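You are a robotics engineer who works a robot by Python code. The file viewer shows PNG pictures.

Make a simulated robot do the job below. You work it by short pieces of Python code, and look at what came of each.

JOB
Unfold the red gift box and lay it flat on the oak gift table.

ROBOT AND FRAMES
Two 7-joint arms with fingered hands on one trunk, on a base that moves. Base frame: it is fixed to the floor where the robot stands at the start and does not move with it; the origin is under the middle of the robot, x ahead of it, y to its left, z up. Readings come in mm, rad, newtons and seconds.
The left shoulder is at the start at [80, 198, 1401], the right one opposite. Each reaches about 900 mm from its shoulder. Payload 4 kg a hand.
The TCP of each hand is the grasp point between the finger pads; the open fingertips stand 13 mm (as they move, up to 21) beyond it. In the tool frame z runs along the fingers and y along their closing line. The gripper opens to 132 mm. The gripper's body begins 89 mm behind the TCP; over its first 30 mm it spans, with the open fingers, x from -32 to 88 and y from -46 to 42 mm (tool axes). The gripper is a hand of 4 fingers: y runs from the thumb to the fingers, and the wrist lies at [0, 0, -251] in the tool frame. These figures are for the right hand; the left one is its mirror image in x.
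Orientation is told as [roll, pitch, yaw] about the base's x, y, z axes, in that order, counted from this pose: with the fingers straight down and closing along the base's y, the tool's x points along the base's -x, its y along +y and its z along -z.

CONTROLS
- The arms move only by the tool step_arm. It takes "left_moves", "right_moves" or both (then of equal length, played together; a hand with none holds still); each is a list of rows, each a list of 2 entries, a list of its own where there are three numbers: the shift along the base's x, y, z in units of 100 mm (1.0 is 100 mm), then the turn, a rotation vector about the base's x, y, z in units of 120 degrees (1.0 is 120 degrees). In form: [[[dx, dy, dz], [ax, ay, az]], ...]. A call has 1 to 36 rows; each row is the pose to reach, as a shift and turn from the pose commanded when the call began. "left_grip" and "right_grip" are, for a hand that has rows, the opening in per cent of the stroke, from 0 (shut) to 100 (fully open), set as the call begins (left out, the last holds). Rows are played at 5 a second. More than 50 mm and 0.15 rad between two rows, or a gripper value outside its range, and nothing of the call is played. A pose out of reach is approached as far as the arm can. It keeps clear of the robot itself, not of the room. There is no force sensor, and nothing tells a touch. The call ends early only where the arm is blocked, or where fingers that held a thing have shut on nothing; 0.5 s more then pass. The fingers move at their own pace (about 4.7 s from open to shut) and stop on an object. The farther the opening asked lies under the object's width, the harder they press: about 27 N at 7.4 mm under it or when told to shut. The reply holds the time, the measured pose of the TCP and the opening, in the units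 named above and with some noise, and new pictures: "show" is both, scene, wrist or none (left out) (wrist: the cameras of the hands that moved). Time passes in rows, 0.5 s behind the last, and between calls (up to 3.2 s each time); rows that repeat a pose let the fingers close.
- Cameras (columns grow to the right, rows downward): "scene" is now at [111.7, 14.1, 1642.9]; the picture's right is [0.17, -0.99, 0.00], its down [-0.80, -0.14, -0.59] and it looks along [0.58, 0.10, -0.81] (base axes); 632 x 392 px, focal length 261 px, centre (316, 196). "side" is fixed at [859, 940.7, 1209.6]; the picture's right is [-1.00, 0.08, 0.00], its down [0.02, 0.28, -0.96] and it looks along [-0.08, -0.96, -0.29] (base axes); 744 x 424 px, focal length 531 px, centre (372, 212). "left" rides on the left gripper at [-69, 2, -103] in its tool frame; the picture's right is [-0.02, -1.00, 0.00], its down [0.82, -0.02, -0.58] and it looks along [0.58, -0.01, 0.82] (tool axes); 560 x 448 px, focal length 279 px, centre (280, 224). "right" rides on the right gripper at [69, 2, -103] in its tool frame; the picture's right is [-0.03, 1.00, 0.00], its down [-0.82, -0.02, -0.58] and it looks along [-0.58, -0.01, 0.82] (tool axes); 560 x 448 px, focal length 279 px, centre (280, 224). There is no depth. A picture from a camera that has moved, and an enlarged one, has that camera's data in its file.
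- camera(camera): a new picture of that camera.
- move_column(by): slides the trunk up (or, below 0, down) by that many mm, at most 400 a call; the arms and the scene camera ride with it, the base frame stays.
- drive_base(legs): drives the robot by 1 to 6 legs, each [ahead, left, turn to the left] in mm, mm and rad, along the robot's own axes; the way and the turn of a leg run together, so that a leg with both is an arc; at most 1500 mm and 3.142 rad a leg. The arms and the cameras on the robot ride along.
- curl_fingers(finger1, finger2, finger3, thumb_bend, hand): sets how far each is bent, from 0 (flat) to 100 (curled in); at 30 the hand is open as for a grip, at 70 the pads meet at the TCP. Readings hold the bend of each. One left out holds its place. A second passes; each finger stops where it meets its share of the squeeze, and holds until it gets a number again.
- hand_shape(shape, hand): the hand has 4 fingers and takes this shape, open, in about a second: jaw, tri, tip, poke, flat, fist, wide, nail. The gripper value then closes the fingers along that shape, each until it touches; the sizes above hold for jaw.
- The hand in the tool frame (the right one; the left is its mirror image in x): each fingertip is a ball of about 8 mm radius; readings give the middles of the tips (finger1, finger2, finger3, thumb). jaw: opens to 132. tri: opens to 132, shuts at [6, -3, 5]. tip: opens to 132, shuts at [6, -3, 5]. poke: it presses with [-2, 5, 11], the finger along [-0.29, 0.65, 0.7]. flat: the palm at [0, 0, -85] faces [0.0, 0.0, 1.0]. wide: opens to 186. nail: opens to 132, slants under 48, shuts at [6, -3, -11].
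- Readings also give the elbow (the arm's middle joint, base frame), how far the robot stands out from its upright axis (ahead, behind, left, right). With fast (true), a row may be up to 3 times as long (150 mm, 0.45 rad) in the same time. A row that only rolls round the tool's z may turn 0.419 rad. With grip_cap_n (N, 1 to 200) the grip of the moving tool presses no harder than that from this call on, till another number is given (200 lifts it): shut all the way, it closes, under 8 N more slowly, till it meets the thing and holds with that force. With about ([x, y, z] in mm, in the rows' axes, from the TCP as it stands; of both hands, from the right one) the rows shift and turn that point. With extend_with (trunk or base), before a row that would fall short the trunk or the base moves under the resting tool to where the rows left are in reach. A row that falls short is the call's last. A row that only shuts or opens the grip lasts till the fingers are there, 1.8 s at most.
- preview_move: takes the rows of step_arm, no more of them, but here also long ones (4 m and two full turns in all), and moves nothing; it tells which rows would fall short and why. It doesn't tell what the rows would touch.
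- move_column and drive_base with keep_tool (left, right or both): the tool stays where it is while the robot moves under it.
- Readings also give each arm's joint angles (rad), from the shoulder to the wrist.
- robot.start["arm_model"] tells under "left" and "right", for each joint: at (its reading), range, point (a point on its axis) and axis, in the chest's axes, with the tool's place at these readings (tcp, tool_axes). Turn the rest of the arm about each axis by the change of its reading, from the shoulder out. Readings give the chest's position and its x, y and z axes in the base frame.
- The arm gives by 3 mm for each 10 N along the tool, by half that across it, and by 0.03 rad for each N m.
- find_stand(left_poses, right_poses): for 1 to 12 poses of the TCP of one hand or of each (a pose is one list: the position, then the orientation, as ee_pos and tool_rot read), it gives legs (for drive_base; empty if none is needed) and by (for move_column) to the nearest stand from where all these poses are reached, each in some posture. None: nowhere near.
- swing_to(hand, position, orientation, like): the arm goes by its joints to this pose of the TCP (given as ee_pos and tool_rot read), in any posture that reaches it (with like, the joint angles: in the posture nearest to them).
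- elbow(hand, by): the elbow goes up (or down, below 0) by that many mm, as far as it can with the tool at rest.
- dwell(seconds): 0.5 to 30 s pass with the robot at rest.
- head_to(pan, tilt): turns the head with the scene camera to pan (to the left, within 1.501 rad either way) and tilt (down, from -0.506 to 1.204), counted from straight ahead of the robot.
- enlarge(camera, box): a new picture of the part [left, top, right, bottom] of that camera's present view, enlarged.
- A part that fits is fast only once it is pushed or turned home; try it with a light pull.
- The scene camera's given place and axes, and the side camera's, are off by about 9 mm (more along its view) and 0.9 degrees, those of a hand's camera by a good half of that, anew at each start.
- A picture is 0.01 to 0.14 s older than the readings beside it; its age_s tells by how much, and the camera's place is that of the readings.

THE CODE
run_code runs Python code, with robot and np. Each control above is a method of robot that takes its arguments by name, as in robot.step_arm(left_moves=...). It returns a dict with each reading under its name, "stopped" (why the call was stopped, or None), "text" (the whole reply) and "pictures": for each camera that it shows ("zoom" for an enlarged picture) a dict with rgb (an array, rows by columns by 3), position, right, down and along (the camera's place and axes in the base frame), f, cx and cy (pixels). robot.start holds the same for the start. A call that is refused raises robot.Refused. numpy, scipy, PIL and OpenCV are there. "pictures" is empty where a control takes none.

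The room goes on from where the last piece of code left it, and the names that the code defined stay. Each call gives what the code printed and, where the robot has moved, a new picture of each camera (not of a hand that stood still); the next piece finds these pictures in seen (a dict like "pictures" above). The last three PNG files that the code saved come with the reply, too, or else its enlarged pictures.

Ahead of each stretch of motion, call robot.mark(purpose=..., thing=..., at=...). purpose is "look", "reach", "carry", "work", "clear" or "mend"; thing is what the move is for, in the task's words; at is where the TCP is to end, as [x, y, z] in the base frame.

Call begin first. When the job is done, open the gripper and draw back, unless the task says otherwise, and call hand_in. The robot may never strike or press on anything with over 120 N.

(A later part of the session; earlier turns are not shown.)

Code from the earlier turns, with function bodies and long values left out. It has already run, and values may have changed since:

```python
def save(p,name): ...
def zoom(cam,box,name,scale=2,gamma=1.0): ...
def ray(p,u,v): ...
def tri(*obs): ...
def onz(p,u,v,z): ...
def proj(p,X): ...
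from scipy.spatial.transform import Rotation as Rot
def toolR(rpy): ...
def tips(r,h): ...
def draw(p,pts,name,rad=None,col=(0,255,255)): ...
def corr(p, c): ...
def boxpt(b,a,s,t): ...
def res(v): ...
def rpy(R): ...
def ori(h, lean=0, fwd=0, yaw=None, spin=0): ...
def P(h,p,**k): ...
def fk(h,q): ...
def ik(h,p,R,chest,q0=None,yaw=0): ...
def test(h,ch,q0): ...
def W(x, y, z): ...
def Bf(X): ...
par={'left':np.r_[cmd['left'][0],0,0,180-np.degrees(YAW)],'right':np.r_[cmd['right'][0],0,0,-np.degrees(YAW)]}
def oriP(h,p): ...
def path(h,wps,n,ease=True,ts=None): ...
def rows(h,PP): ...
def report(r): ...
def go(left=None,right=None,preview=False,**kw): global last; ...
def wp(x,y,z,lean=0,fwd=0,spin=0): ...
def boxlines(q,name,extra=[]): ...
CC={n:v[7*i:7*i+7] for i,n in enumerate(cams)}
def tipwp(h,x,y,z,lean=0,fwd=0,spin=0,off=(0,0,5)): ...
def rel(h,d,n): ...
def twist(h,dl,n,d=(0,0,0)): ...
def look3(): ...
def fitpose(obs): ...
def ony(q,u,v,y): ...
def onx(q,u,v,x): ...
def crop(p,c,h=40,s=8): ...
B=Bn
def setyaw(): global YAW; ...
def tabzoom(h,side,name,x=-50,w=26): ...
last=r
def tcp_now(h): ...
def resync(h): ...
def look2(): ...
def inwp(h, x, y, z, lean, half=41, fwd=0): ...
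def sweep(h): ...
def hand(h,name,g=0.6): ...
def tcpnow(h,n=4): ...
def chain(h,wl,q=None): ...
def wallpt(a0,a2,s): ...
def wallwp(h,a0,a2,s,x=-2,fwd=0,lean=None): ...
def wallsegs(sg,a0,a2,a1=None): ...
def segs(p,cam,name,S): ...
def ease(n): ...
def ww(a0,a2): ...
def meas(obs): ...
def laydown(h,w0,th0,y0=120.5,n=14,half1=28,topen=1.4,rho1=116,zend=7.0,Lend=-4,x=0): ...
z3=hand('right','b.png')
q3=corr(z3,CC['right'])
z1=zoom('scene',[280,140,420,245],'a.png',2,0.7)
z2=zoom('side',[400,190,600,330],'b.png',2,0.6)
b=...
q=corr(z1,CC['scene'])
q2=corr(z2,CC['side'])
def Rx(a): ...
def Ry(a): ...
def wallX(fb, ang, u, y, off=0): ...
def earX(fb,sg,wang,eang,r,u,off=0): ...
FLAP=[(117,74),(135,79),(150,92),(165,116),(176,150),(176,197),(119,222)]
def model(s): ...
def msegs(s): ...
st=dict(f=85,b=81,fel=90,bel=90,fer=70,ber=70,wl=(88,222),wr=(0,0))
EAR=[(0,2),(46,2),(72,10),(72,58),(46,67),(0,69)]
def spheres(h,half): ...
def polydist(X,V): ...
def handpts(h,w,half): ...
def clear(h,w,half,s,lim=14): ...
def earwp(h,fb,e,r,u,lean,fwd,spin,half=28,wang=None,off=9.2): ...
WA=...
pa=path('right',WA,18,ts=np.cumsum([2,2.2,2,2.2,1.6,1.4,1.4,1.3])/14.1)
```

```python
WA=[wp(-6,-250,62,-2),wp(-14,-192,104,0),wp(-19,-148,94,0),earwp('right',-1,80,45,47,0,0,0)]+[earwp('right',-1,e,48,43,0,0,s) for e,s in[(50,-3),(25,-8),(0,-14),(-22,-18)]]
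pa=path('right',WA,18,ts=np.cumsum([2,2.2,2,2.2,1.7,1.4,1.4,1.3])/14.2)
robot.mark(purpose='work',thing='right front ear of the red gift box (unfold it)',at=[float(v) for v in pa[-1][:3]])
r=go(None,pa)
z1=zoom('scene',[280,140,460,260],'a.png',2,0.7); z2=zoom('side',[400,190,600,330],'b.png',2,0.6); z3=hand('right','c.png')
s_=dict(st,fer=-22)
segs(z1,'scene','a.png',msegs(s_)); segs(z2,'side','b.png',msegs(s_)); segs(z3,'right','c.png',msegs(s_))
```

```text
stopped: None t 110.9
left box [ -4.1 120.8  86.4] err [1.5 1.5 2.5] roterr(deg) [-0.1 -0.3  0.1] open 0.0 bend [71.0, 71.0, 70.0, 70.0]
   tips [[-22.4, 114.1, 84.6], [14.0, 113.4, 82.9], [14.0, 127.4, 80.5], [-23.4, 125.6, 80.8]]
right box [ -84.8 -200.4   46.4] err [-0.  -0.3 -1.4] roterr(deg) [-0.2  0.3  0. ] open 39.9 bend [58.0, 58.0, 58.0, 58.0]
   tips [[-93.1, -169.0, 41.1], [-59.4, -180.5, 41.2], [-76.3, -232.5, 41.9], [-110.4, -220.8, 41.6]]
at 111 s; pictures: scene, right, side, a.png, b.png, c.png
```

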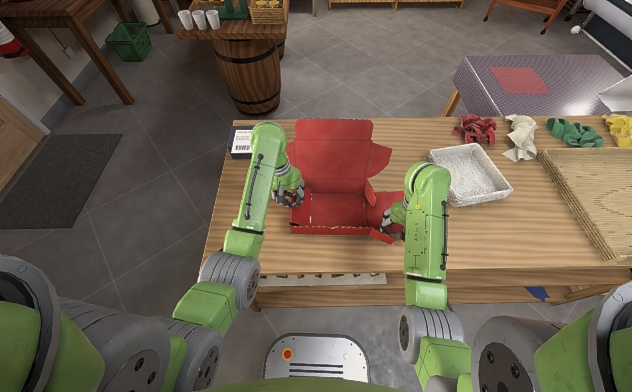

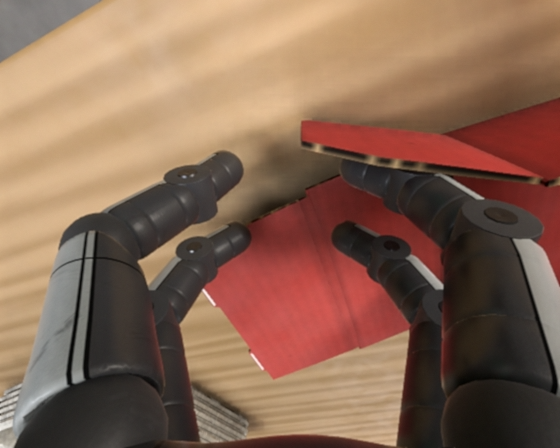

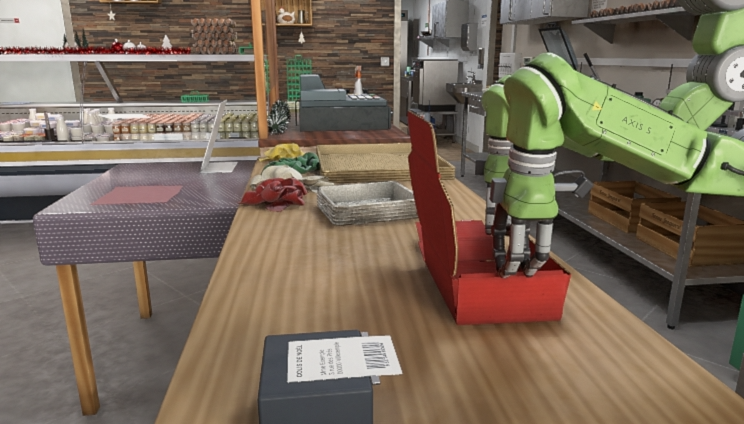

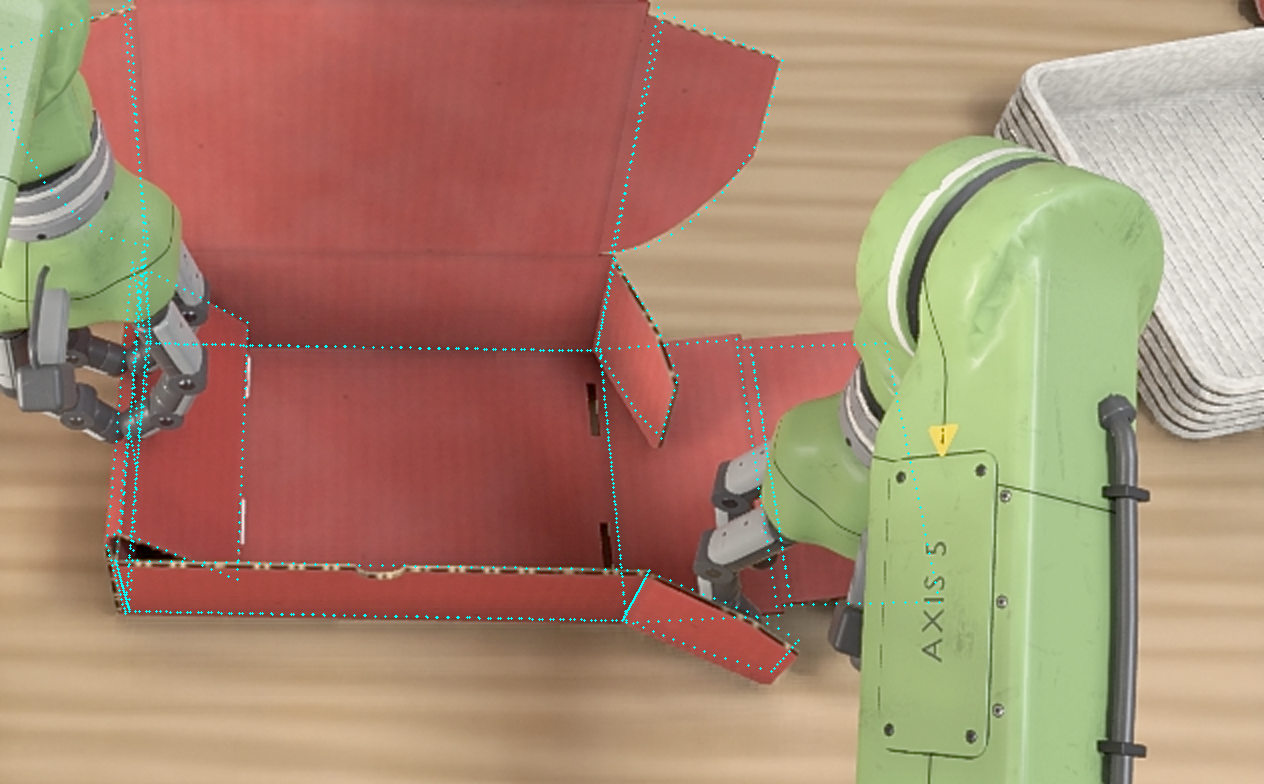

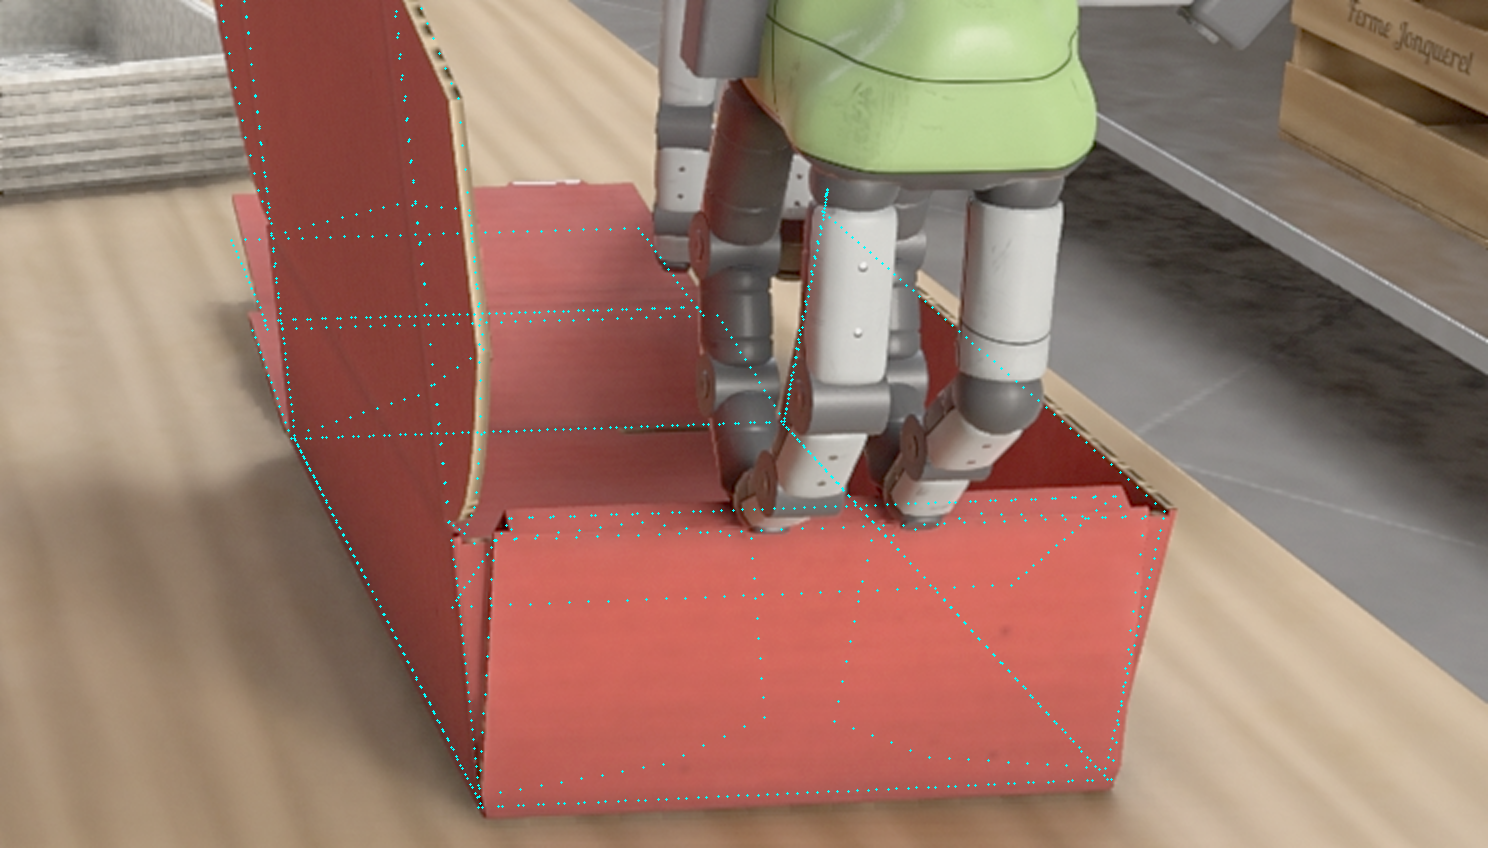

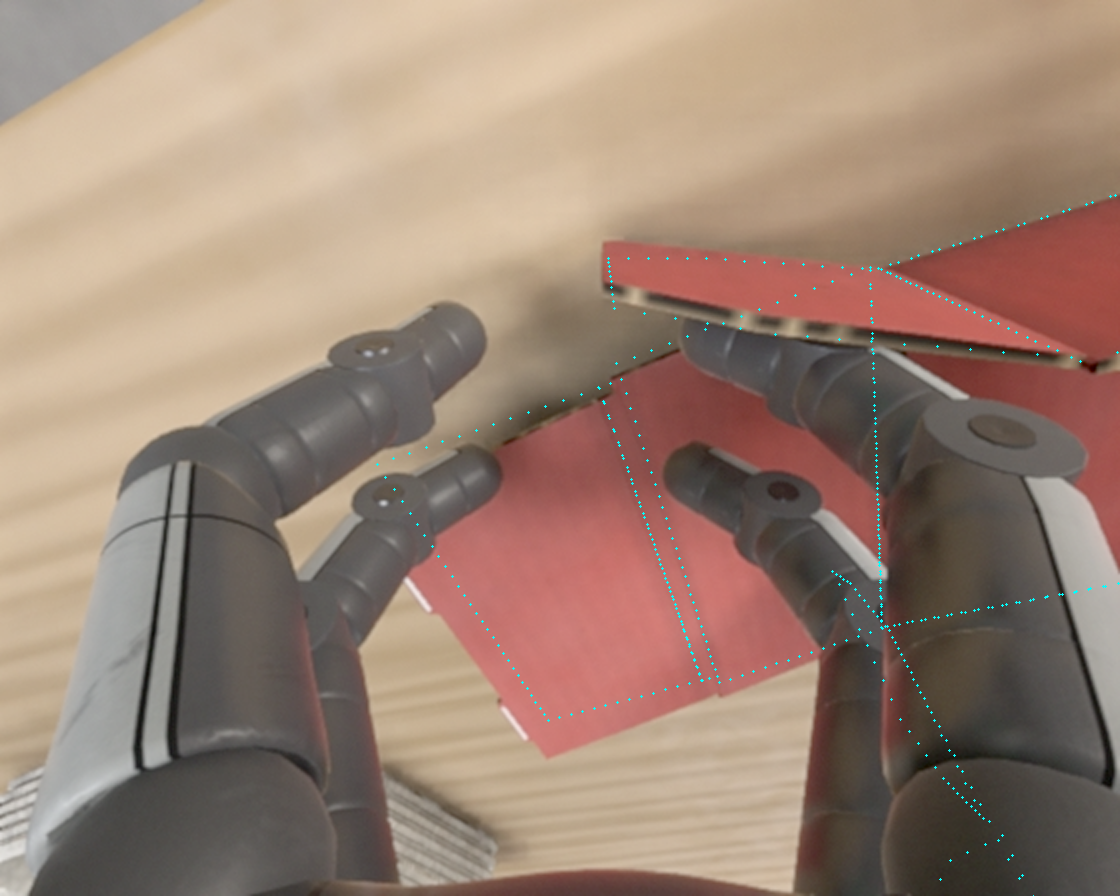

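```python
EAR=[(0,2),(68,2),(72,6),(72,58),(46,67),(0,69)]
st.update(b=81,wr=(11.5,14),fer=-2)
ES=[(78,44,48,0,0,8),(55,48,48,2,0,28),(30,52,50,10,0,52),(5,55,50,21,0,76),(-21,56,52,26,0,92)]
WB=[wp(-40,-168,54,0,0,-8)]+[earwp('right',1,*e) for e in ES]
for w,e in zip(WB,[70,70]+[e[0] for e in ES[1:]]): print(Bf(w[:3]),w[3:],clear('right',w,28,dict(st,ber=e),20))
pb=path('right',WB,22,ts=np.cumsum([2.2,2.8,2.6,3.1,3.2,2.4])/16.3)
def earangle(h,w,half,s,key,fb,e0):
    X,Rr,N=handpts(h,w,half); sel=np.array([n.startswith('in') for n in N])
    for e in np.arange(e0,-60,-0.5):
        if (polydist(X[sel],model(dict(s,**{key:e}))[key])-Rr[sel]-1.15).min()>-0.3: return e
e=70; prev=par['right']
for w in pb:
    e=earangle('right',w,28,st,'ber',1,e); print(Bf(w[:3]),w[3:],e,round(np.linalg.norm(Rot.from_matrix(oriP('right',w)@oriP('right',prev).T).as_rotvec()),3),clear('right',w,28,dict(st,ber=e))); prev=w
go(None,pb,preview=True)
```

```text
[ -40. -168.   54.] [ 0.  0. -8.] fer:outF 16
[  28.2 -150.4   60.6] [0. 0. 8.] ber:inR 6, flapr:aux 12
[  39.7 -173.3   59.4] [ 2.  0. 28.] ber:inR 0, flapr:aux 6
[  64.3 -192.2   55.3] [10.  0. 52.] ber:inR 0, flapr:aux -5, ir:outF 12
[  95.8 -198.4   48.7] [21.  0. 76.] ber:inR 0, flapr:aux 4, or:inF 20, sr:inF 16, ir:inF 12
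[ 127.1 -193.1   47.8] [26.  0. 92.] ber:inR 0, flapr:aux 14, ir:inF 19
[ -76.4 -192.2   49.1] [  0.    0.  -16.2] 70.0 0.032 front:inF 9, fer:inF -9, ir:outR 11
[ -66.1 -183.6   50.6] [  0.    0.  -13.9] 70.0 0.04 front:inF 9, fer:inF -1
[ -53.9 -175.1   52.3] [  0.    0.  -11.2] 70.0 0.048 fer:outF 3
[ -39.7 -167.9   54. ] [ 0.   0.  -7.9] 70.0 0.056 
[ -20.7 -161.4   56.1] [ 0.   0.  -4.2] 70.0 0.065 ber:inR 12
[   2.4 -155.3   58.5] [0.  0.  0.1] 70.0 0.075 ber:inR 7
[  22.2 -151.1   60.3] [0. 0. 5.] 70.0 0.086 ber:inR 6
[  30.8 -151.5   60.5] [ 0.1  0.  10.8] 70.0 0.1 ber:inR 5, flapr:aux 10
[  34.6 -159.5   60.2] [ 0.6  0.  17.6] 69.0 0.12 ber:inR -0, flapr:aux 8
[  37.8 -170.    59.6] [ 1.6  0.  25. ] 58.5 0.13 ber:inR -0, flapr:aux 7
[  43.2 -177.4   58.9] [ 2.9  0.  32.3] 51.0 0.128 ber:inR -0, flapr:aux 4
[  50.2 -184.    57.8] [ 5.1  0.  39.5] 43.0 0.132 ber:inR -0, flapr:aux 1
[  58.1 -189.4   56.4] [ 7.9  0.  46.6] 35.5 0.133 ber:inR -0, flapr:aux -3
[  66.  -192.8   55. ] [10.6  0.  53.5] 29.0 0.129 ber:inR -0, flapr:aux -6, ir:outF 12
[  73.9 -195.2   53. ] [13.6  0.  60.1] 22.5 0.127 ber:inR -0, flapr:aux -7, ir:outF 14
[  81.9 -197.    50.9] [16.7  0.  66.4] 16.0 0.122 ber:inR 0, flapr:aux -4
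[  90.  -198.1   49.3] [19.5  0.  72.2] 9.5 0.111 ber:inR 0, flapr:aux 1, ir:inF 14
[  98.  -198.4   48.6] [21.5  0.  77.3] 3.5 0.096 ber:inR -0, flapr:aux 4, ir:inF 11
[ 106.  -197.7   48.2] [23.   0.  81.8] -3.0 0.084 ber:inR -0, flapr:aux 7, ir:inF 9
[ 113.7 -196.4   47.9] [24.3  0.  85.8] -9.5 0.072 ber:inR 0, flapr:aux 10, ir:inF 10
[ 120.8 -194.7   47.8] [25.3  0.  89.2] -15.5 0.061 ber:inR -0, flapr:aux 12
[ 127.1 -193.1   47.8] [26.  0. 92.] -21.0 0.051 ber:inR 0, flapr:aux 14
right hand would fall short: row 21, 22 (row 21: joint 5 at its end (1 is at the shoulder); short by 9.0 mm and 0.07 rad; another posture of the arm reaches the last pose; with extend_with the robot looks for a place from which the rows are in reach)
right fingertips at the last pose, as now bent (base frame): [[693.0, -96.0, 857.0], [692.0, -63.0, 873.0], [747.0, -61.0, 873.0], [749.0, -94.0, 858.0]]
at 111 s; pictures: scene, side
```

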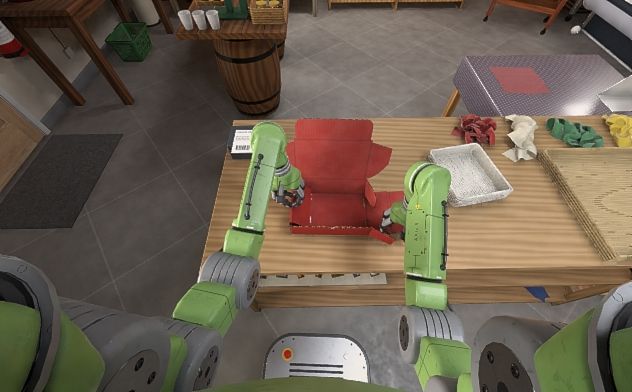

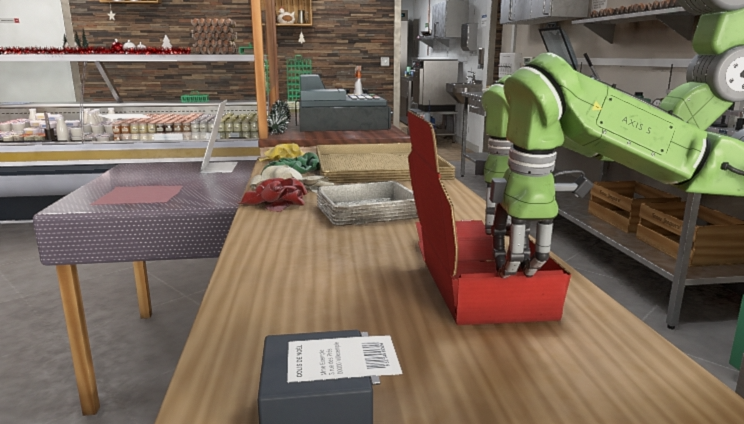

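```python
ES=[(78,43,50,6,3,8),(55,48,54,15,2,28),(30,53,56,23,-1,52),(5,56,55,26,-6,74),(-21,56,54,24,-12,88)]
WB=[wp(-42,-180,55,0,0,-9)]+[earwp('right',1,*e) for e in ES]
pb=path('right',WB,22,ts=np.cumsum([2.0,3.0,2.8,3.1,2.9,2.2])/16.0)
e=70; prev=par['right']
for w in pb:
    e=earangle('right',w,28,st,'ber',1,e); print(Bf(w[:3]),w[3:],e,round(np.linalg.norm(Rot.from_matrix(oriP('right',w)@oriP('right',prev).T).as_rotvec()),3),clear('right',w,28,dict(st,ber=e))); prev=w
go(None,pb,preview=True)
```

```text
[ -75.8 -195.7   49.8] [  0.    0.  -16.2] 70.0 0.031 front:inF 12, fer:inF -9, ir:outR 11
[ -65.  -190.6   51.9] [  0.   0. -14.] 70.0 0.039 fer:inF 1
[ -52.5 -184.7   53.9] [  0.    0.  -11.3] 70.0 0.047 fer:outF 11
[ -38.  -178.2   55.3] [ 0.   0.  -8.1] 70.0 0.055 
[ -18.6 -169.5   56.5] [ 0.8  0.6 -4.4] 70.0 0.067 ber:inR 8
[   3.4 -159.8   57.6] [ 2.4  1.7 -0.2] 70.0 0.081 ber:inR 2
[  22.3 -152.2   58.3] [4.6 2.7 4.6] 70.0 0.092 ber:inR 5
[  31.1 -151.    58.5] [ 6.8  3.  10. ] 70.0 0.1 ber:inR 6
[  34.8 -157.3   58.3] [ 9.6  2.8 16.1] 70.0 0.115 ber:inR 1, flapr:aux 13
[  37.5 -166.9   57.9] [12.7  2.4 22.7] 61.5 0.126 ber:inR -0, flapr:aux 12
[  41.6 -174.7   57.5] [15.6  1.9 29.5] 53.5 0.127 ber:inR 0, flapr:aux 10
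[  47.7 -181.2   56.7] [18.3  1.2 36.5] 46.5 0.13 ber:inR -0, flapr:aux 10, ir:outF 12
[  55.1 -187.    55.5] [20.8  0.3 43.6] 38.5 0.131 ber:inR 0, flapr:aux 10, ir:outF 8
[  62.9 -191.4   54.3] [22.7 -0.7 50.4] 31.5 0.126 ber:inR 0, flapr:aux 11, ir:outF 6
[  70.9 -194.2   53.1] [24.  -1.9 57. ] 25.0 0.119 ber:inR 0, flapr:aux 12, ir:outF 7
[  79.4 -196.5   51.7] [25.  -3.2 63.3] 18.5 0.115 ber:inR -0, flapr:aux 14
[  88.  -198.1   50.4] [25.8 -4.6 69.1] 11.5 0.106 ber:inR -0
[  96.4 -198.6   49.1] [26.  -6.1 74.2] 5.0 0.092 ber:inR -0
[ 104.7 -198.    47.7] [25.8 -7.6 78.5] -2.0 0.08 ber:inR 0, ir:inF 13
[ 112.7 -196.5   46.5] [25.3 -9.2 82.3] -8.5 0.07 ber:inR -0, ir:inF 12
[ 120.  -194.6   45.3] [ 24.7 -10.6  85.4] -15.0 0.06 ber:inR -0
[ 126.6 -192.6   44.2] [ 24. -12.  88.] -21.0 0.05 ber:inR 0
right hand would fall short: row 19, 20, 21, 22 (row 19: joint 5 at its end (1 is at the shoulder); short by 7.0 mm and 0.035 rad; the last pose is in reach with the trunk moved by -200.0 mm; with extend_with the robot looks for a place from which the rows are in reach)
right fingertips at the last pose, as now bent (base frame): [[690.0, -96.0, 860.0], [692.0, -63.0, 874.0], [746.0, -60.0, 863.0], [745.0, -93.0, 849.0]]
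at 111 s; pictures: scene, side
```

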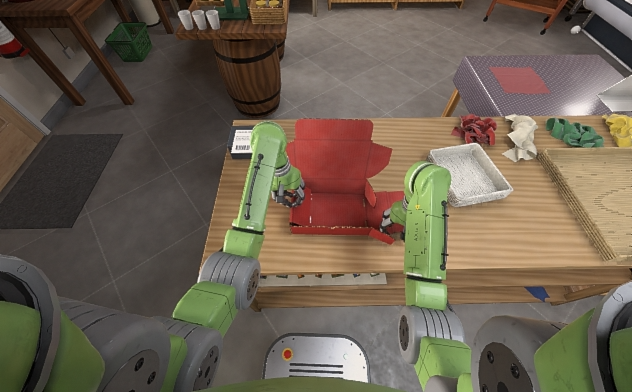

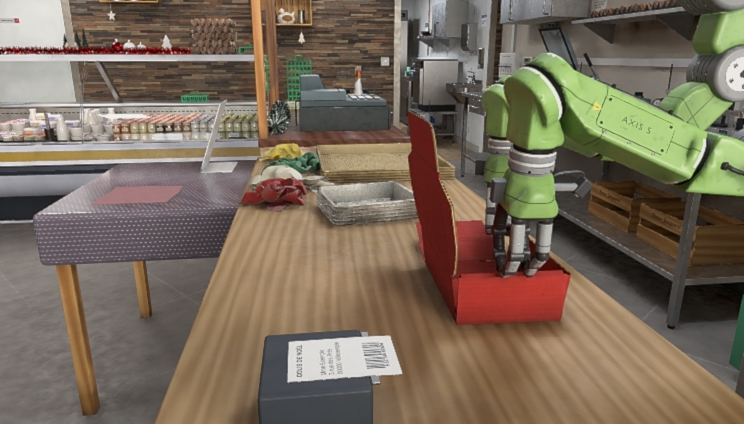

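```python
ch=np.array(last['chest position']); q0=np.array([0.18,0.6,0.49,0.52,2.77,2.04,-1.22])
for e,r_ in((5,58),(-21,60)):
  for L in(16,20,24):
    for F in(-5,0,6,12):
        w=earwp('right',1,e,r_,54,L,F,88 if e<0 else 74); qq,err=ik('right',w[:3],oriP('right',w),ch,q0)
        ok=robot.preview_move(right_moves=rows('right',path('right',WB[:4]+[w],20)))['text'].startswith('every')
        print(e,L,F,ok,qq.round(2).tolist(),round(err,1),clear('right',w,28,dict(st,ber=e)))
```

```text
5 16 -5 True [0.18, 0.73, 0.35, 0.46, 2.7, 2.07, -0.61] 0.0 ber:inR 0, flapr:aux -0
5 16 0 True [0.19, 0.56, 0.47, 0.59, 2.72, 2.07, -0.59] 0.0 ber:inR 0, flapr:aux -3
5 16 6 True [0.2, 0.41, 0.55, 0.74, 2.76, 2.03, -0.56] 0.0 ber:inR 0, flapr:aux 2
5 16 12 True [0.21, 0.29, 0.6, 0.88, 2.81, 1.97, -0.52] 0.0 ber:inR 0, flapr:aux 13
5 20 -5 True [0.21, 0.78, 0.3, 0.43, 2.78, 2.05, -0.64] 0.0 ber:inR 0, flapr:aux 7
5 20 0 True [0.22, 0.59, 0.44, 0.56, 2.79, 2.05, -0.62] 0.0 ber:inR 0, flapr:aux 5
5 20 6 True [0.23, 0.43, 0.53, 0.71, 2.83, 2.02, -0.58] 0.0 ber:inR 0, flapr:aux 10
5 20 12 True [0.24, 0.42, 0.29, 1.09, 2.84, 2.04, -0.56] 0.0 ber:inR 0, ir:inF 14
5 24 -5 True [0.24, 0.84, 0.19, 0.43, 2.84, 2.04, -0.67] 0.0 ber:inR 0
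5 24 0 True [0.25, 0.66, 0.3, 0.63, 2.84, 2.08, -0.65] 0.0 ber:inR 0, ir:inF 13
5 24 6 True [0.26, 0.63, 0.06, 1.04, 2.84, 2.13, -0.63] 0.0 ber:inR 0, ir:inF 13
5 24 12 True [0.26, 0.67, -0.21, 1.36, 2.84, 2.12, -0.59] 7.0 ber:inR 0, ir:inF 12
-21 16 -5 True [0.17, 1.21, -0.21, 0.35, 2.84, 1.79, -0.75] 2.5 ber:inR 0, flapr:palm 12
-21 16 0 True [0.17, 0.82, 0.25, 0.43, 2.81, 1.89, -0.76] 0.0 ber:inR 0, flapr:aux 5
-21 16 6 True [0.18, 0.6, 0.43, 0.58, 2.82, 1.9, -0.75] 0.0 ber:inR 0, flapr:aux -6
-21 16 12 True [0.19, 0.48, 0.4, 0.84, 2.84, 1.9, -0.72] 0.0 ber:inR 0, flapr:aux -6
-21 20 -5 False [0.19, 1.13, -0.21, 0.51, 2.84, 1.9, -0.81] 7.7 ber:inR 0
-21 20 0 True [0.2, 1.0, -0.16, 0.7, 2.84, 1.96, -0.81] 0.1 ber:inR 0, flapr:aux 10
-21 20 6 True [0.21, 0.8, -0.07, 0.93, 2.84, 2.0, -0.8] 0.0 ber:inR 0, flapr:aux 3
-21 20 12 True [0.21, 0.76, -0.21, 1.22, 2.84, 2.0, -0.76] 4.7 ber:inR 0, flapr:aux 2
-21 24 -5 False [0.2, 1.07, -0.21, 0.61, 2.84, 1.98, -0.85] 15.5 ber:inR 0
-21 24 0 False [0.21, 0.99, -0.21, 0.79, 2.84, 2.02, -0.84] 10.6 ber:inR 0
-21 24 6 False [0.22, 0.87, -0.21, 1.02, 2.84, 2.04, -0.82] 11.3 ber:inR 0, flapr:aux 11
-21 24 12 False [0.22, 0.77, -0.21, 1.2, 2.84, 2.03, -0.78] 16.4 ber:inR 0, flapr:aux 11
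at 111 s; pictures: scene, side
```

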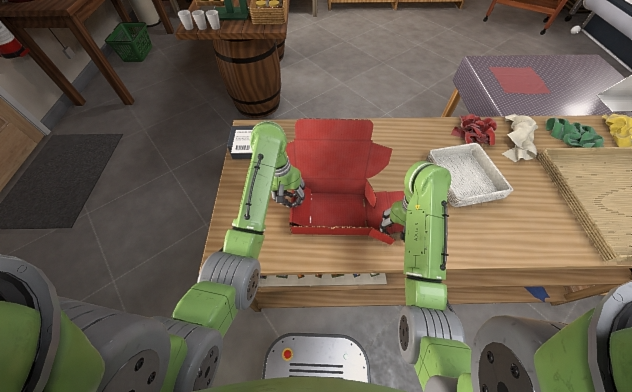

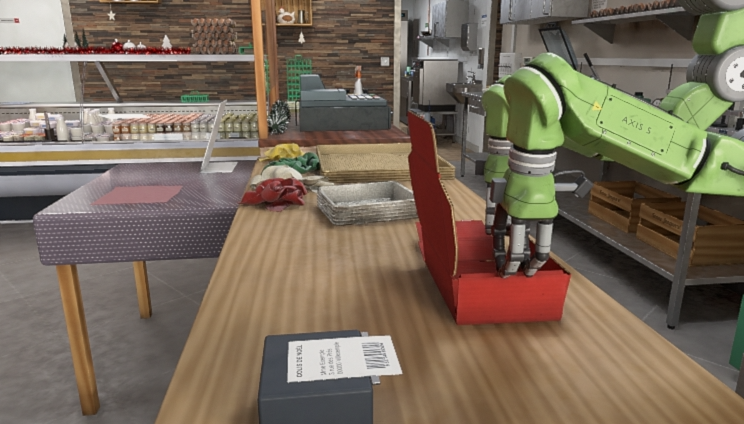

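```python
ES=[(78,43,50,6,3,8),(55,48,54,15,3,28),(30,53,56,22,3,52),(5,58,55,21.5,2,74),(-21,60,54,18.5,-1,86)]
WB=[wp(-42,-179,55,0,0,-9)]+[earwp('right',1,*e) for e in ES]
pb=path('right',WB,22,ts=np.cumsum([2.0,3.0,2.8,3.1,2.9,2.2])/16.0)
e=70; prev=par['right']
for w in pb:
    e=earangle('right',w,28,st,'ber',1,e); print(Bf(w[:3]),w[3:],e,round(np.linalg.norm(Rot.from_matrix(oriP('right',w)@oriP('right',prev).T).as_rotvec()),3),clear('right',w,28,dict(st,ber=e))); prev=w
t=robot.preview_move(right_moves=rows('right',pb))['text']; print(t)
def flapwp(y,u,L,F=-5): return tipwp('right',*wallX(1,st['b'],u,y),L,F,88,off=(0,0,4.5))
for a in[(-200,80,20),(-195,130,20),(-175,160,20),(-148,170,20),(-148,150,20),(-146,178,15)]:
    w=flapwp(*a); qq,err=ik('right',w[:3],oriP('right',w),ch,q0); print(a,qq.round(2).tolist(),round(err,1),clear('right',w,20,dict(st,ber=0),30))
```

```text
[ -75.8 -195.4   49.8] [  0.    0.  -16.2] 70.0 0.031 front:inF 12, fer:inF -9, ir:outR 11
[ -65.  -189.9   51.9] [  0.   0. -14.] 70.0 0.039 front:inF 14, fer:inF 1
[ -52.5 -183.8   53.9] [  0.    0.  -11.3] 70.0 0.047 fer:outF 10
[ -38.  -177.2   55.3] [ 0.   0.  -8.1] 70.0 0.055 
[ -18.6 -168.7   56.5] [ 0.8  0.6 -4.4] 70.0 0.067 ber:inR 8
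[   3.4 -159.3   57.6] [ 2.4  1.7 -0.2] 70.0 0.081 ber:inR 3
[  22.3 -152.1   58.3] [4.6 2.7 4.6] 70.0 0.092 ber:inR 5
[  31.1 -151.    58.5] [ 6.8  3.  10. ] 70.0 0.1 ber:inR 6
[  34.7 -157.2   58.3] [ 9.7  3.  16.1] 70.0 0.115 ber:inR 1, flapr:aux 14
[  37.4 -166.8   57.9] [12.8  3.  22.7] 61.5 0.125 ber:inR -0, flapr:aux 13
[  41.5 -174.7   57.5] [15.5  3.  29.5] 53.5 0.126 ber:inR 0, flapr:aux 13
[  47.6 -181.1   56.8] [18.3  3.  36.5] 46.5 0.129 ber:inR -0, flapr:aux 13, ir:outF 12
[  54.8 -186.8   56. ] [20.7  3.  43.6] 39.0 0.128 ber:inR -0, ir:outF 9
[  62.6 -191.6   55.4] [21.9  3.  50.4] 31.5 0.121 ber:inR 0, ir:outF 8
[  70.5 -195.5   54.9] [22.   2.9 57.1] 25.0 0.116 ber:inR -0, ir:outF 10
[  78.7 -199.    54.6] [21.9  2.7 63.6] 18.0 0.113 ber:inR 0, flapr:aux 13
[  87.2 -201.5   54.3] [21.7  2.4 69.4] 11.5 0.102 ber:inR -0, flapr:aux 11
[  95.7 -202.4   53.9] [21.5  2.  74.2] 5.0 0.084 ber:inR -0, flapr:aux 9
[ 104.1 -202.2   53.2] [21.   1.4 78.1] -2.0 0.07 ber:inR -0, flapr:aux 7, ir:inF 14
[ 112.4 -201.7   52.3] [20.2  0.6 81.3] -9.0 0.06 ber:inR 0, flapr:aux 6, ir:inF 14
[ 120.1 -200.8   51.3] [19.3 -0.2 83.9] -15.0 0.05 ber:inR -0, flapr:aux 8
[ 127.  -199.6   50.4] [18.5 -1.  86. ] -21.0 0.041 ber:inR 0, flapr:aux 11
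every row is in reach
right fingertips at the last pose, as now bent (base frame): [[691.0, -101.0, 863.0], [694.0, -67.0, 874.0], [749.0, -70.0, 872.0], [746.0, -104.0, 861.0]]
(-200, 80, 20) [0.21, 0.69, 0.46, 0.45, 2.69, 2.19, -0.93] 0.0 ber:inR 21, flapr:aux 11
(-195, 130, 20) [0.2, 0.7, 0.57, 0.42, 2.62, 2.33, -0.98] 0.0 flapr:outR 11
(-175, 160, 20) [0.16, 0.71, 0.63, 0.4, 2.58, 2.4, -0.98] 0.0 flapr:outR 11
(-148, 170, 20) [0.12, 0.7, 0.66, 0.41, 2.57, 2.42, -0.94] 0.0 back:outR 15, flapr:inF 10
(-148, 150, 20) [0.12, 0.67, 0.63, 0.44, 2.59, 2.38, -0.92] 0.0 back:aux 13, flapr:inF 10
(-146, 178, 15) [0.08, 0.69, 0.71, 0.39, 2.47, 2.44, -0.92] 0.0 back:aux 10, flapr:inF 11
at 111 s; pictures: scene, side
```

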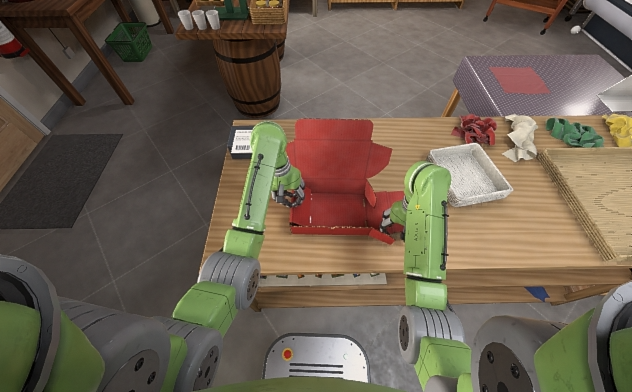

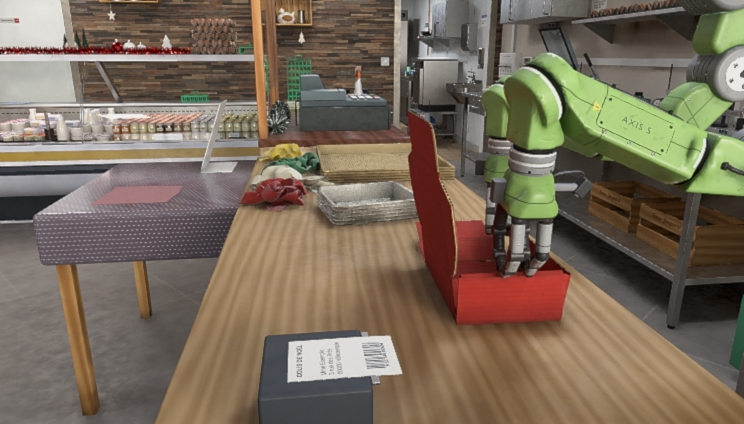

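```python
robot.mark(purpose='work',thing='right back ear of the red gift box (unfold it)',at=[float(v) for v in pb[-1][:3]])
r=go(None,pb)
z1=zoom('scene',[280,130,460,250],'a.png',2,0.7); z2=zoom('side',[360,120,620,330],'b.png',2,0.6); z3=hand('right','c.png')
s_=dict(st,fer=-3,ber=-21)
segs(z1,'scene','a.png',msegs(s_)); segs(z2,'side','b.png',msegs(s_)); segs(z3,'right','c.png',msegs(s_))
```

```text
stopped: None t 116.3
left box [ -3.9 120.4  86.4] err [1.7 1.1 2.5] roterr(deg) [-0.2 -0.5  0.2] open 0.0 bend [71.0, 71.0, 70.0, 70.0]
   tips [[-21.9, 113.3, 83.3], [14.2, 113.0, 83.0], [14.2, 127.0, 80.6], [-23.2, 125.1, 80.7]]
right box [ 125.8 -200.2   52.5] err [-1.2 -0.6  2.1] roterr(deg) [-0.2 -0.  -0.3] open 40.3 bend [58.0, 58.0, 58.0, 58.0]
   tips [[97.1, -213.5, 43.1], [98.6, -180.1, 53.9], [154.8, -183.6, 52.7], [151.5, -217.5, 41.1]]
at 116 s; pictures: scene, right, side, a.png, b.png, c.png
```

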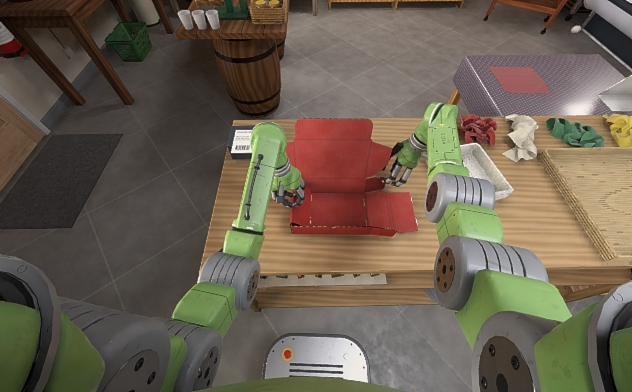

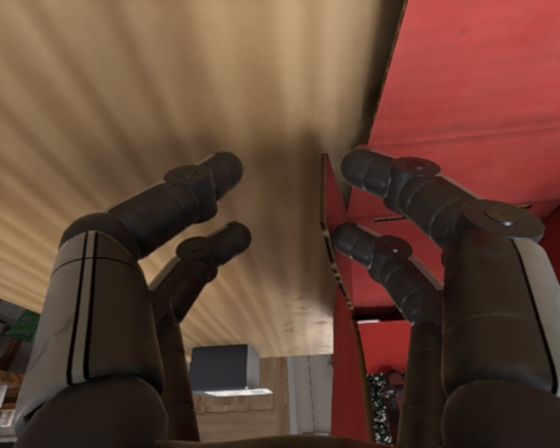

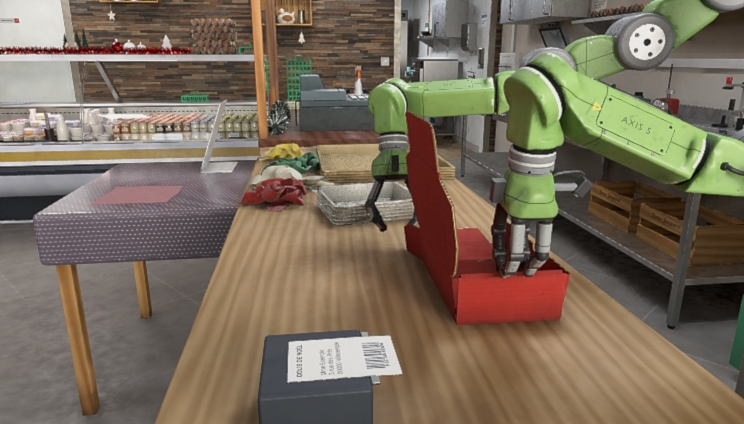

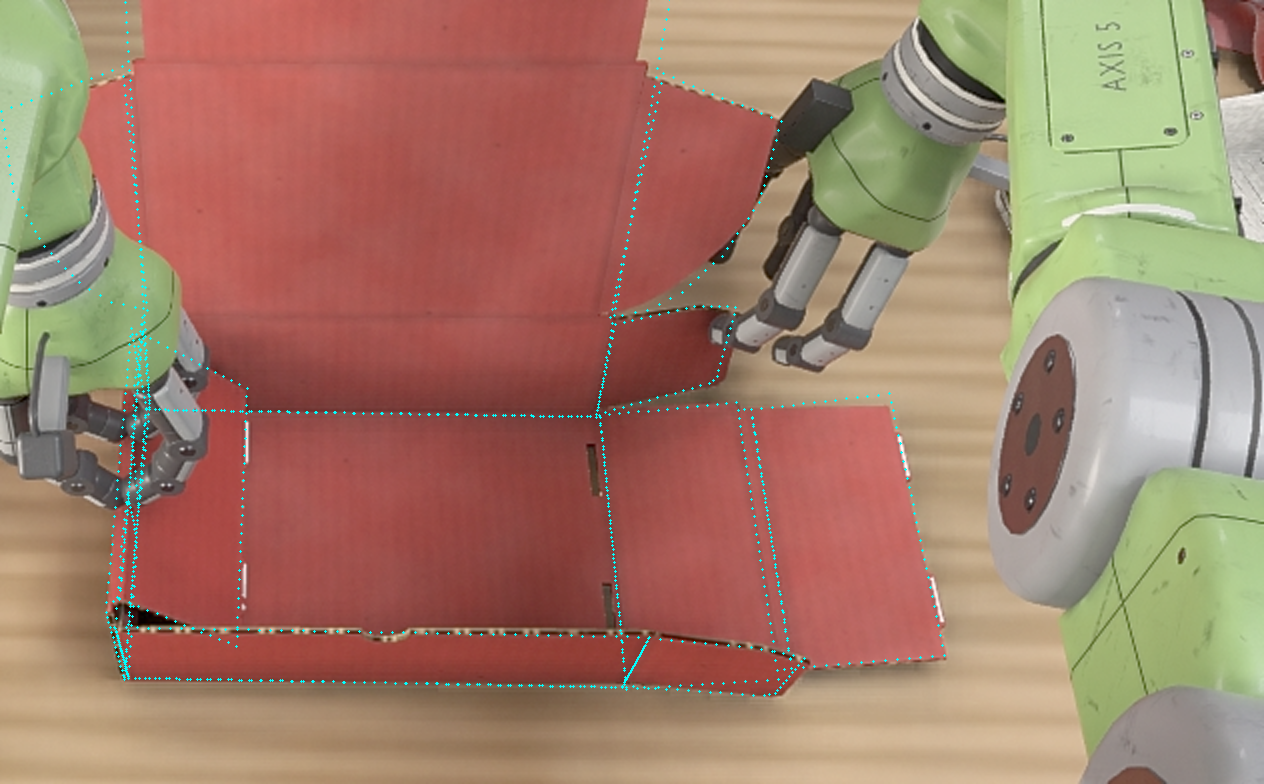

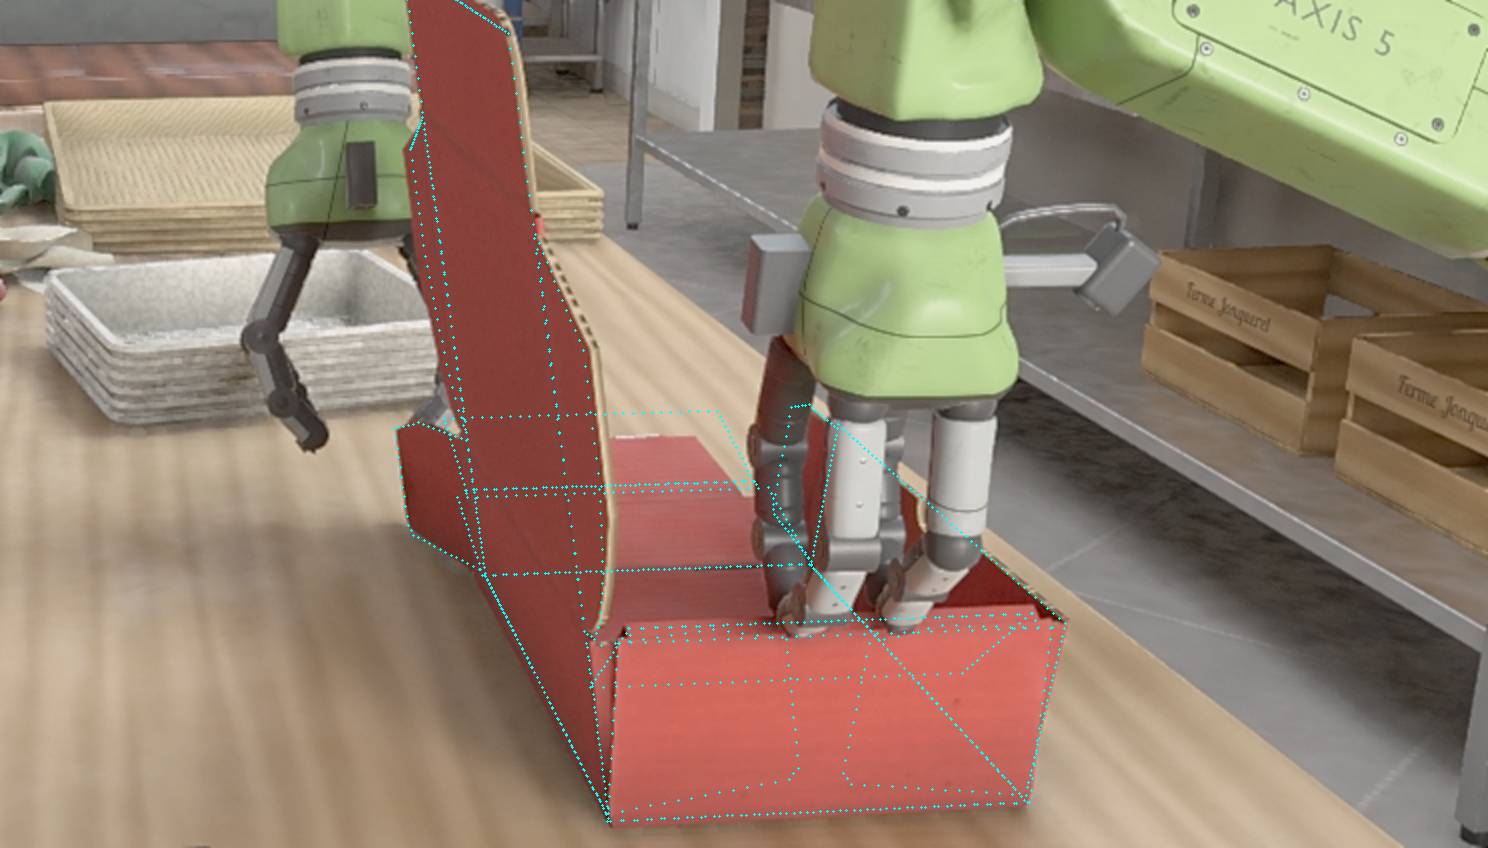

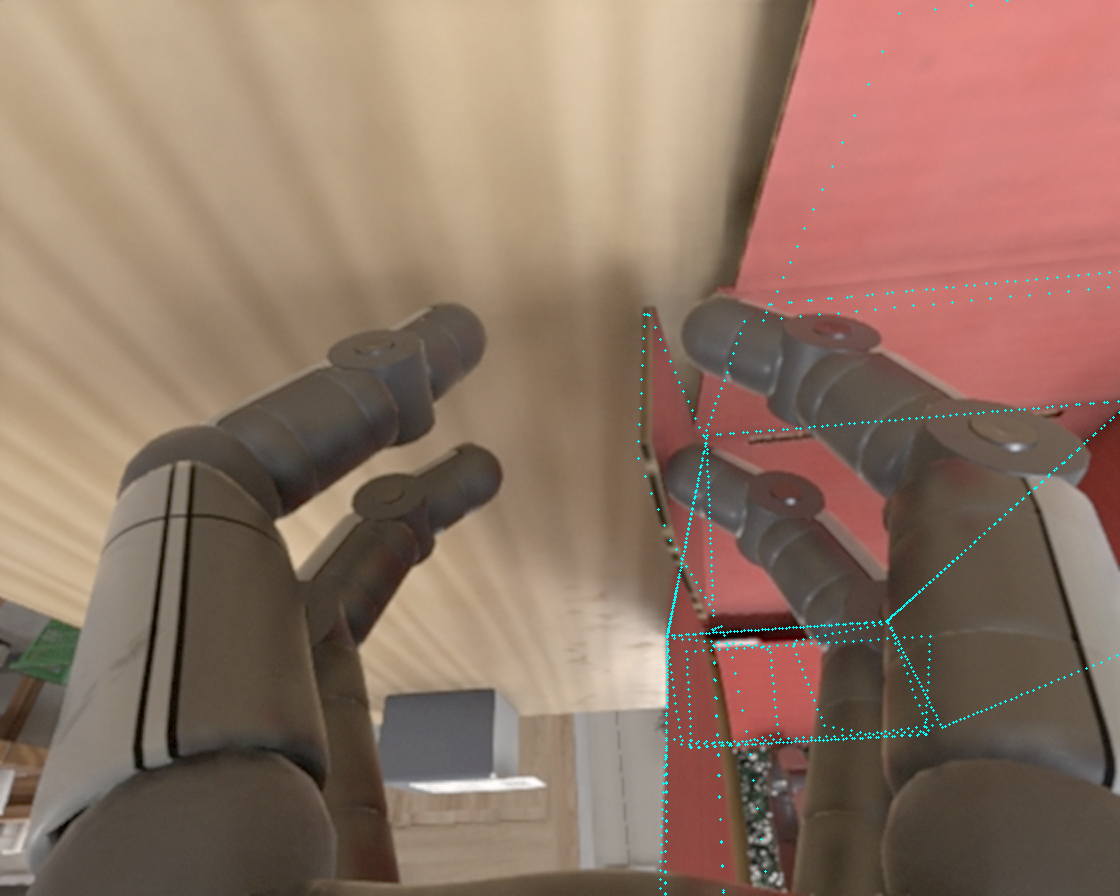

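```python
def flapwp(y,u,L,F=-6,sp=90): return tipwp('right',*wallX(1,st['b'],u,y),L,F,sp,off=(0,0,4.5))
WF=[flapwp(-212,88,20,-3,88),flapwp(-196,148,20,-6),flapwp(-149,168,20,-7)]
pf=path('right',WF,9,ts=[.33,.68,1])
for i,w in enumerate(pf): print(Bf(w[:3]),w[3:],clear('right',w,max(18,28-2.8*(i+1)),dict(st,ber=0),20))
t=robot.preview_move(right_moves=rows('right',pf))['text']; print(t)
```

```text
[ 115.1 -205.2   58.8] [19.  -1.4 86.5] ber:inR -7, flapr:aux 7
[ 102.  -210.5   71. ] [19.6 -2.  87.1] ber:inR 7, flapr:aux 12
[  93.5 -213.4   87.4] [20.  -2.8 87.8] 
[  94.6 -211.8  109.7] [20.  -3.9 88.7] 
[  99.6 -204.9  136.4] [20.  -5.2 89.7] flapr:outR 12
[ 103.  -195.6  153.7] [20.  -6.1 90. ] flapr:outR 8
[ 104.5 -181.3  163.6] [20.  -6.6 90. ] flapr:outR 8
[ 105.5 -164.6  169.3] [20.  -6.9 90. ] flapr:outR 8
[ 105.8 -150.5  171.3] [20. -7. 90.] back:outR 13, flapr:inF 8
every row is in reach
right fingertips at the last pose, as now bent (base frame): [[670.0, -55.0, 986.0], [670.0, -21.0, 998.0], [725.0, -18.0, 991.0], [726.0, -52.0, 979.0]]
at 116 s; pictures: scene, side
```

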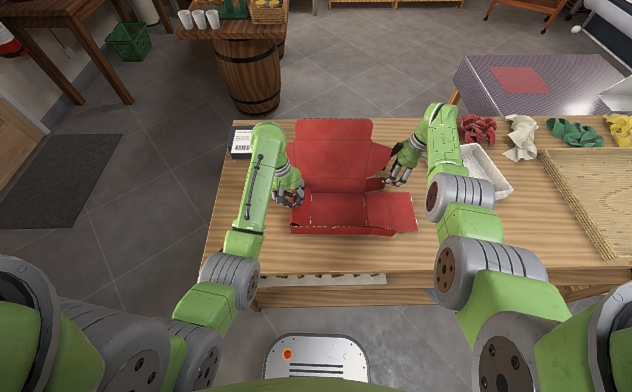

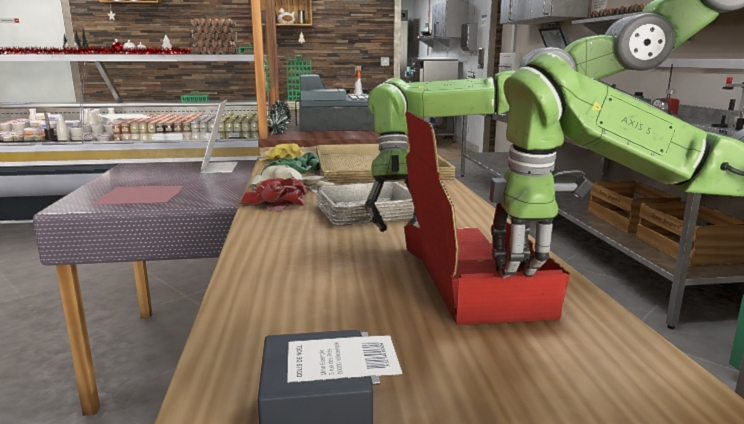

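```python
robot.mark(purpose='reach',thing='lid of the red gift box (hold it by its right flap)',at=[float(v) for v in pf[-1][:3]])
r=go(None,pf,right_grip=15)
z3=hand('right','b.png')
r=go(None,pf[-1:],right_grip=0,grip_cap_n=20)
st.update(fer=-5,ber=0)
z1=zoom('scene',[280,130,460,250],'a.png',2,0.7); z2=zoom('side',[360,120,620,330],'b.png',2,0.6); z3=hand('left','c.png')
segs(z1,'scene','a.png',msegs(st)); segs(z2,'side','b.png',msegs(st)); segs(z3,'left','c.png',msegs(st))
```

```text
stopped: None t 118.7
left box [ -3.9 120.7  86.4] err [1.7 1.4 2.5] roterr(deg) [-0.2 -0.5  0.2] open 0.0 bend [71.0, 71.0, 70.0, 70.0]
   tips [[-21.9, 113.6, 83.3], [14.2, 113.3, 83.0], [14.2, 127.3, 80.6], [-23.2, 125.4, 80.7]]
right box [ 105.6 -148.4  168.5] err [-0.3  2.1 -2.8] roterr(deg) [ 0.1 -0.1 -0.2] open 20.2 bend [64.0, 64.0, 64.0, 64.0]
   tips [[87.8, -165.0, 160.4], [87.9, -130.9, 172.4], [123.4, -128.2, 168.4], [122.2, -162.5, 155.6]]
stopped: None t 121.0
left box [ -3.7 120.6  86.4] err [1.9 1.3 2.5] roterr(deg) [-0.3 -0.5  0.1] open 0.0 bend [71.0, 71.0, 70.0, 70.0]
   tips [[-21.7, 113.5, 83.3], [14.4, 113.2, 83.0], [14.4, 127.2, 80.5], [-23.0, 125.3, 80.7]]
right box [ 105.  -148.5  170.1] err [-0.9  2.  -1.2] roterr(deg) [-0.1 -0.1 -0.2] open 0.0 bend [70.0, 71.0, 70.0, 70.0]
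   tips [[97.3, -164.5, 160.3], [99.3, -130.1, 171.4], [112.8, -129.4, 172.1], [109.1, -164.5, 158.0]]
at 121 s; pictures: scene, right, side, a.png, b.png, c.png
```

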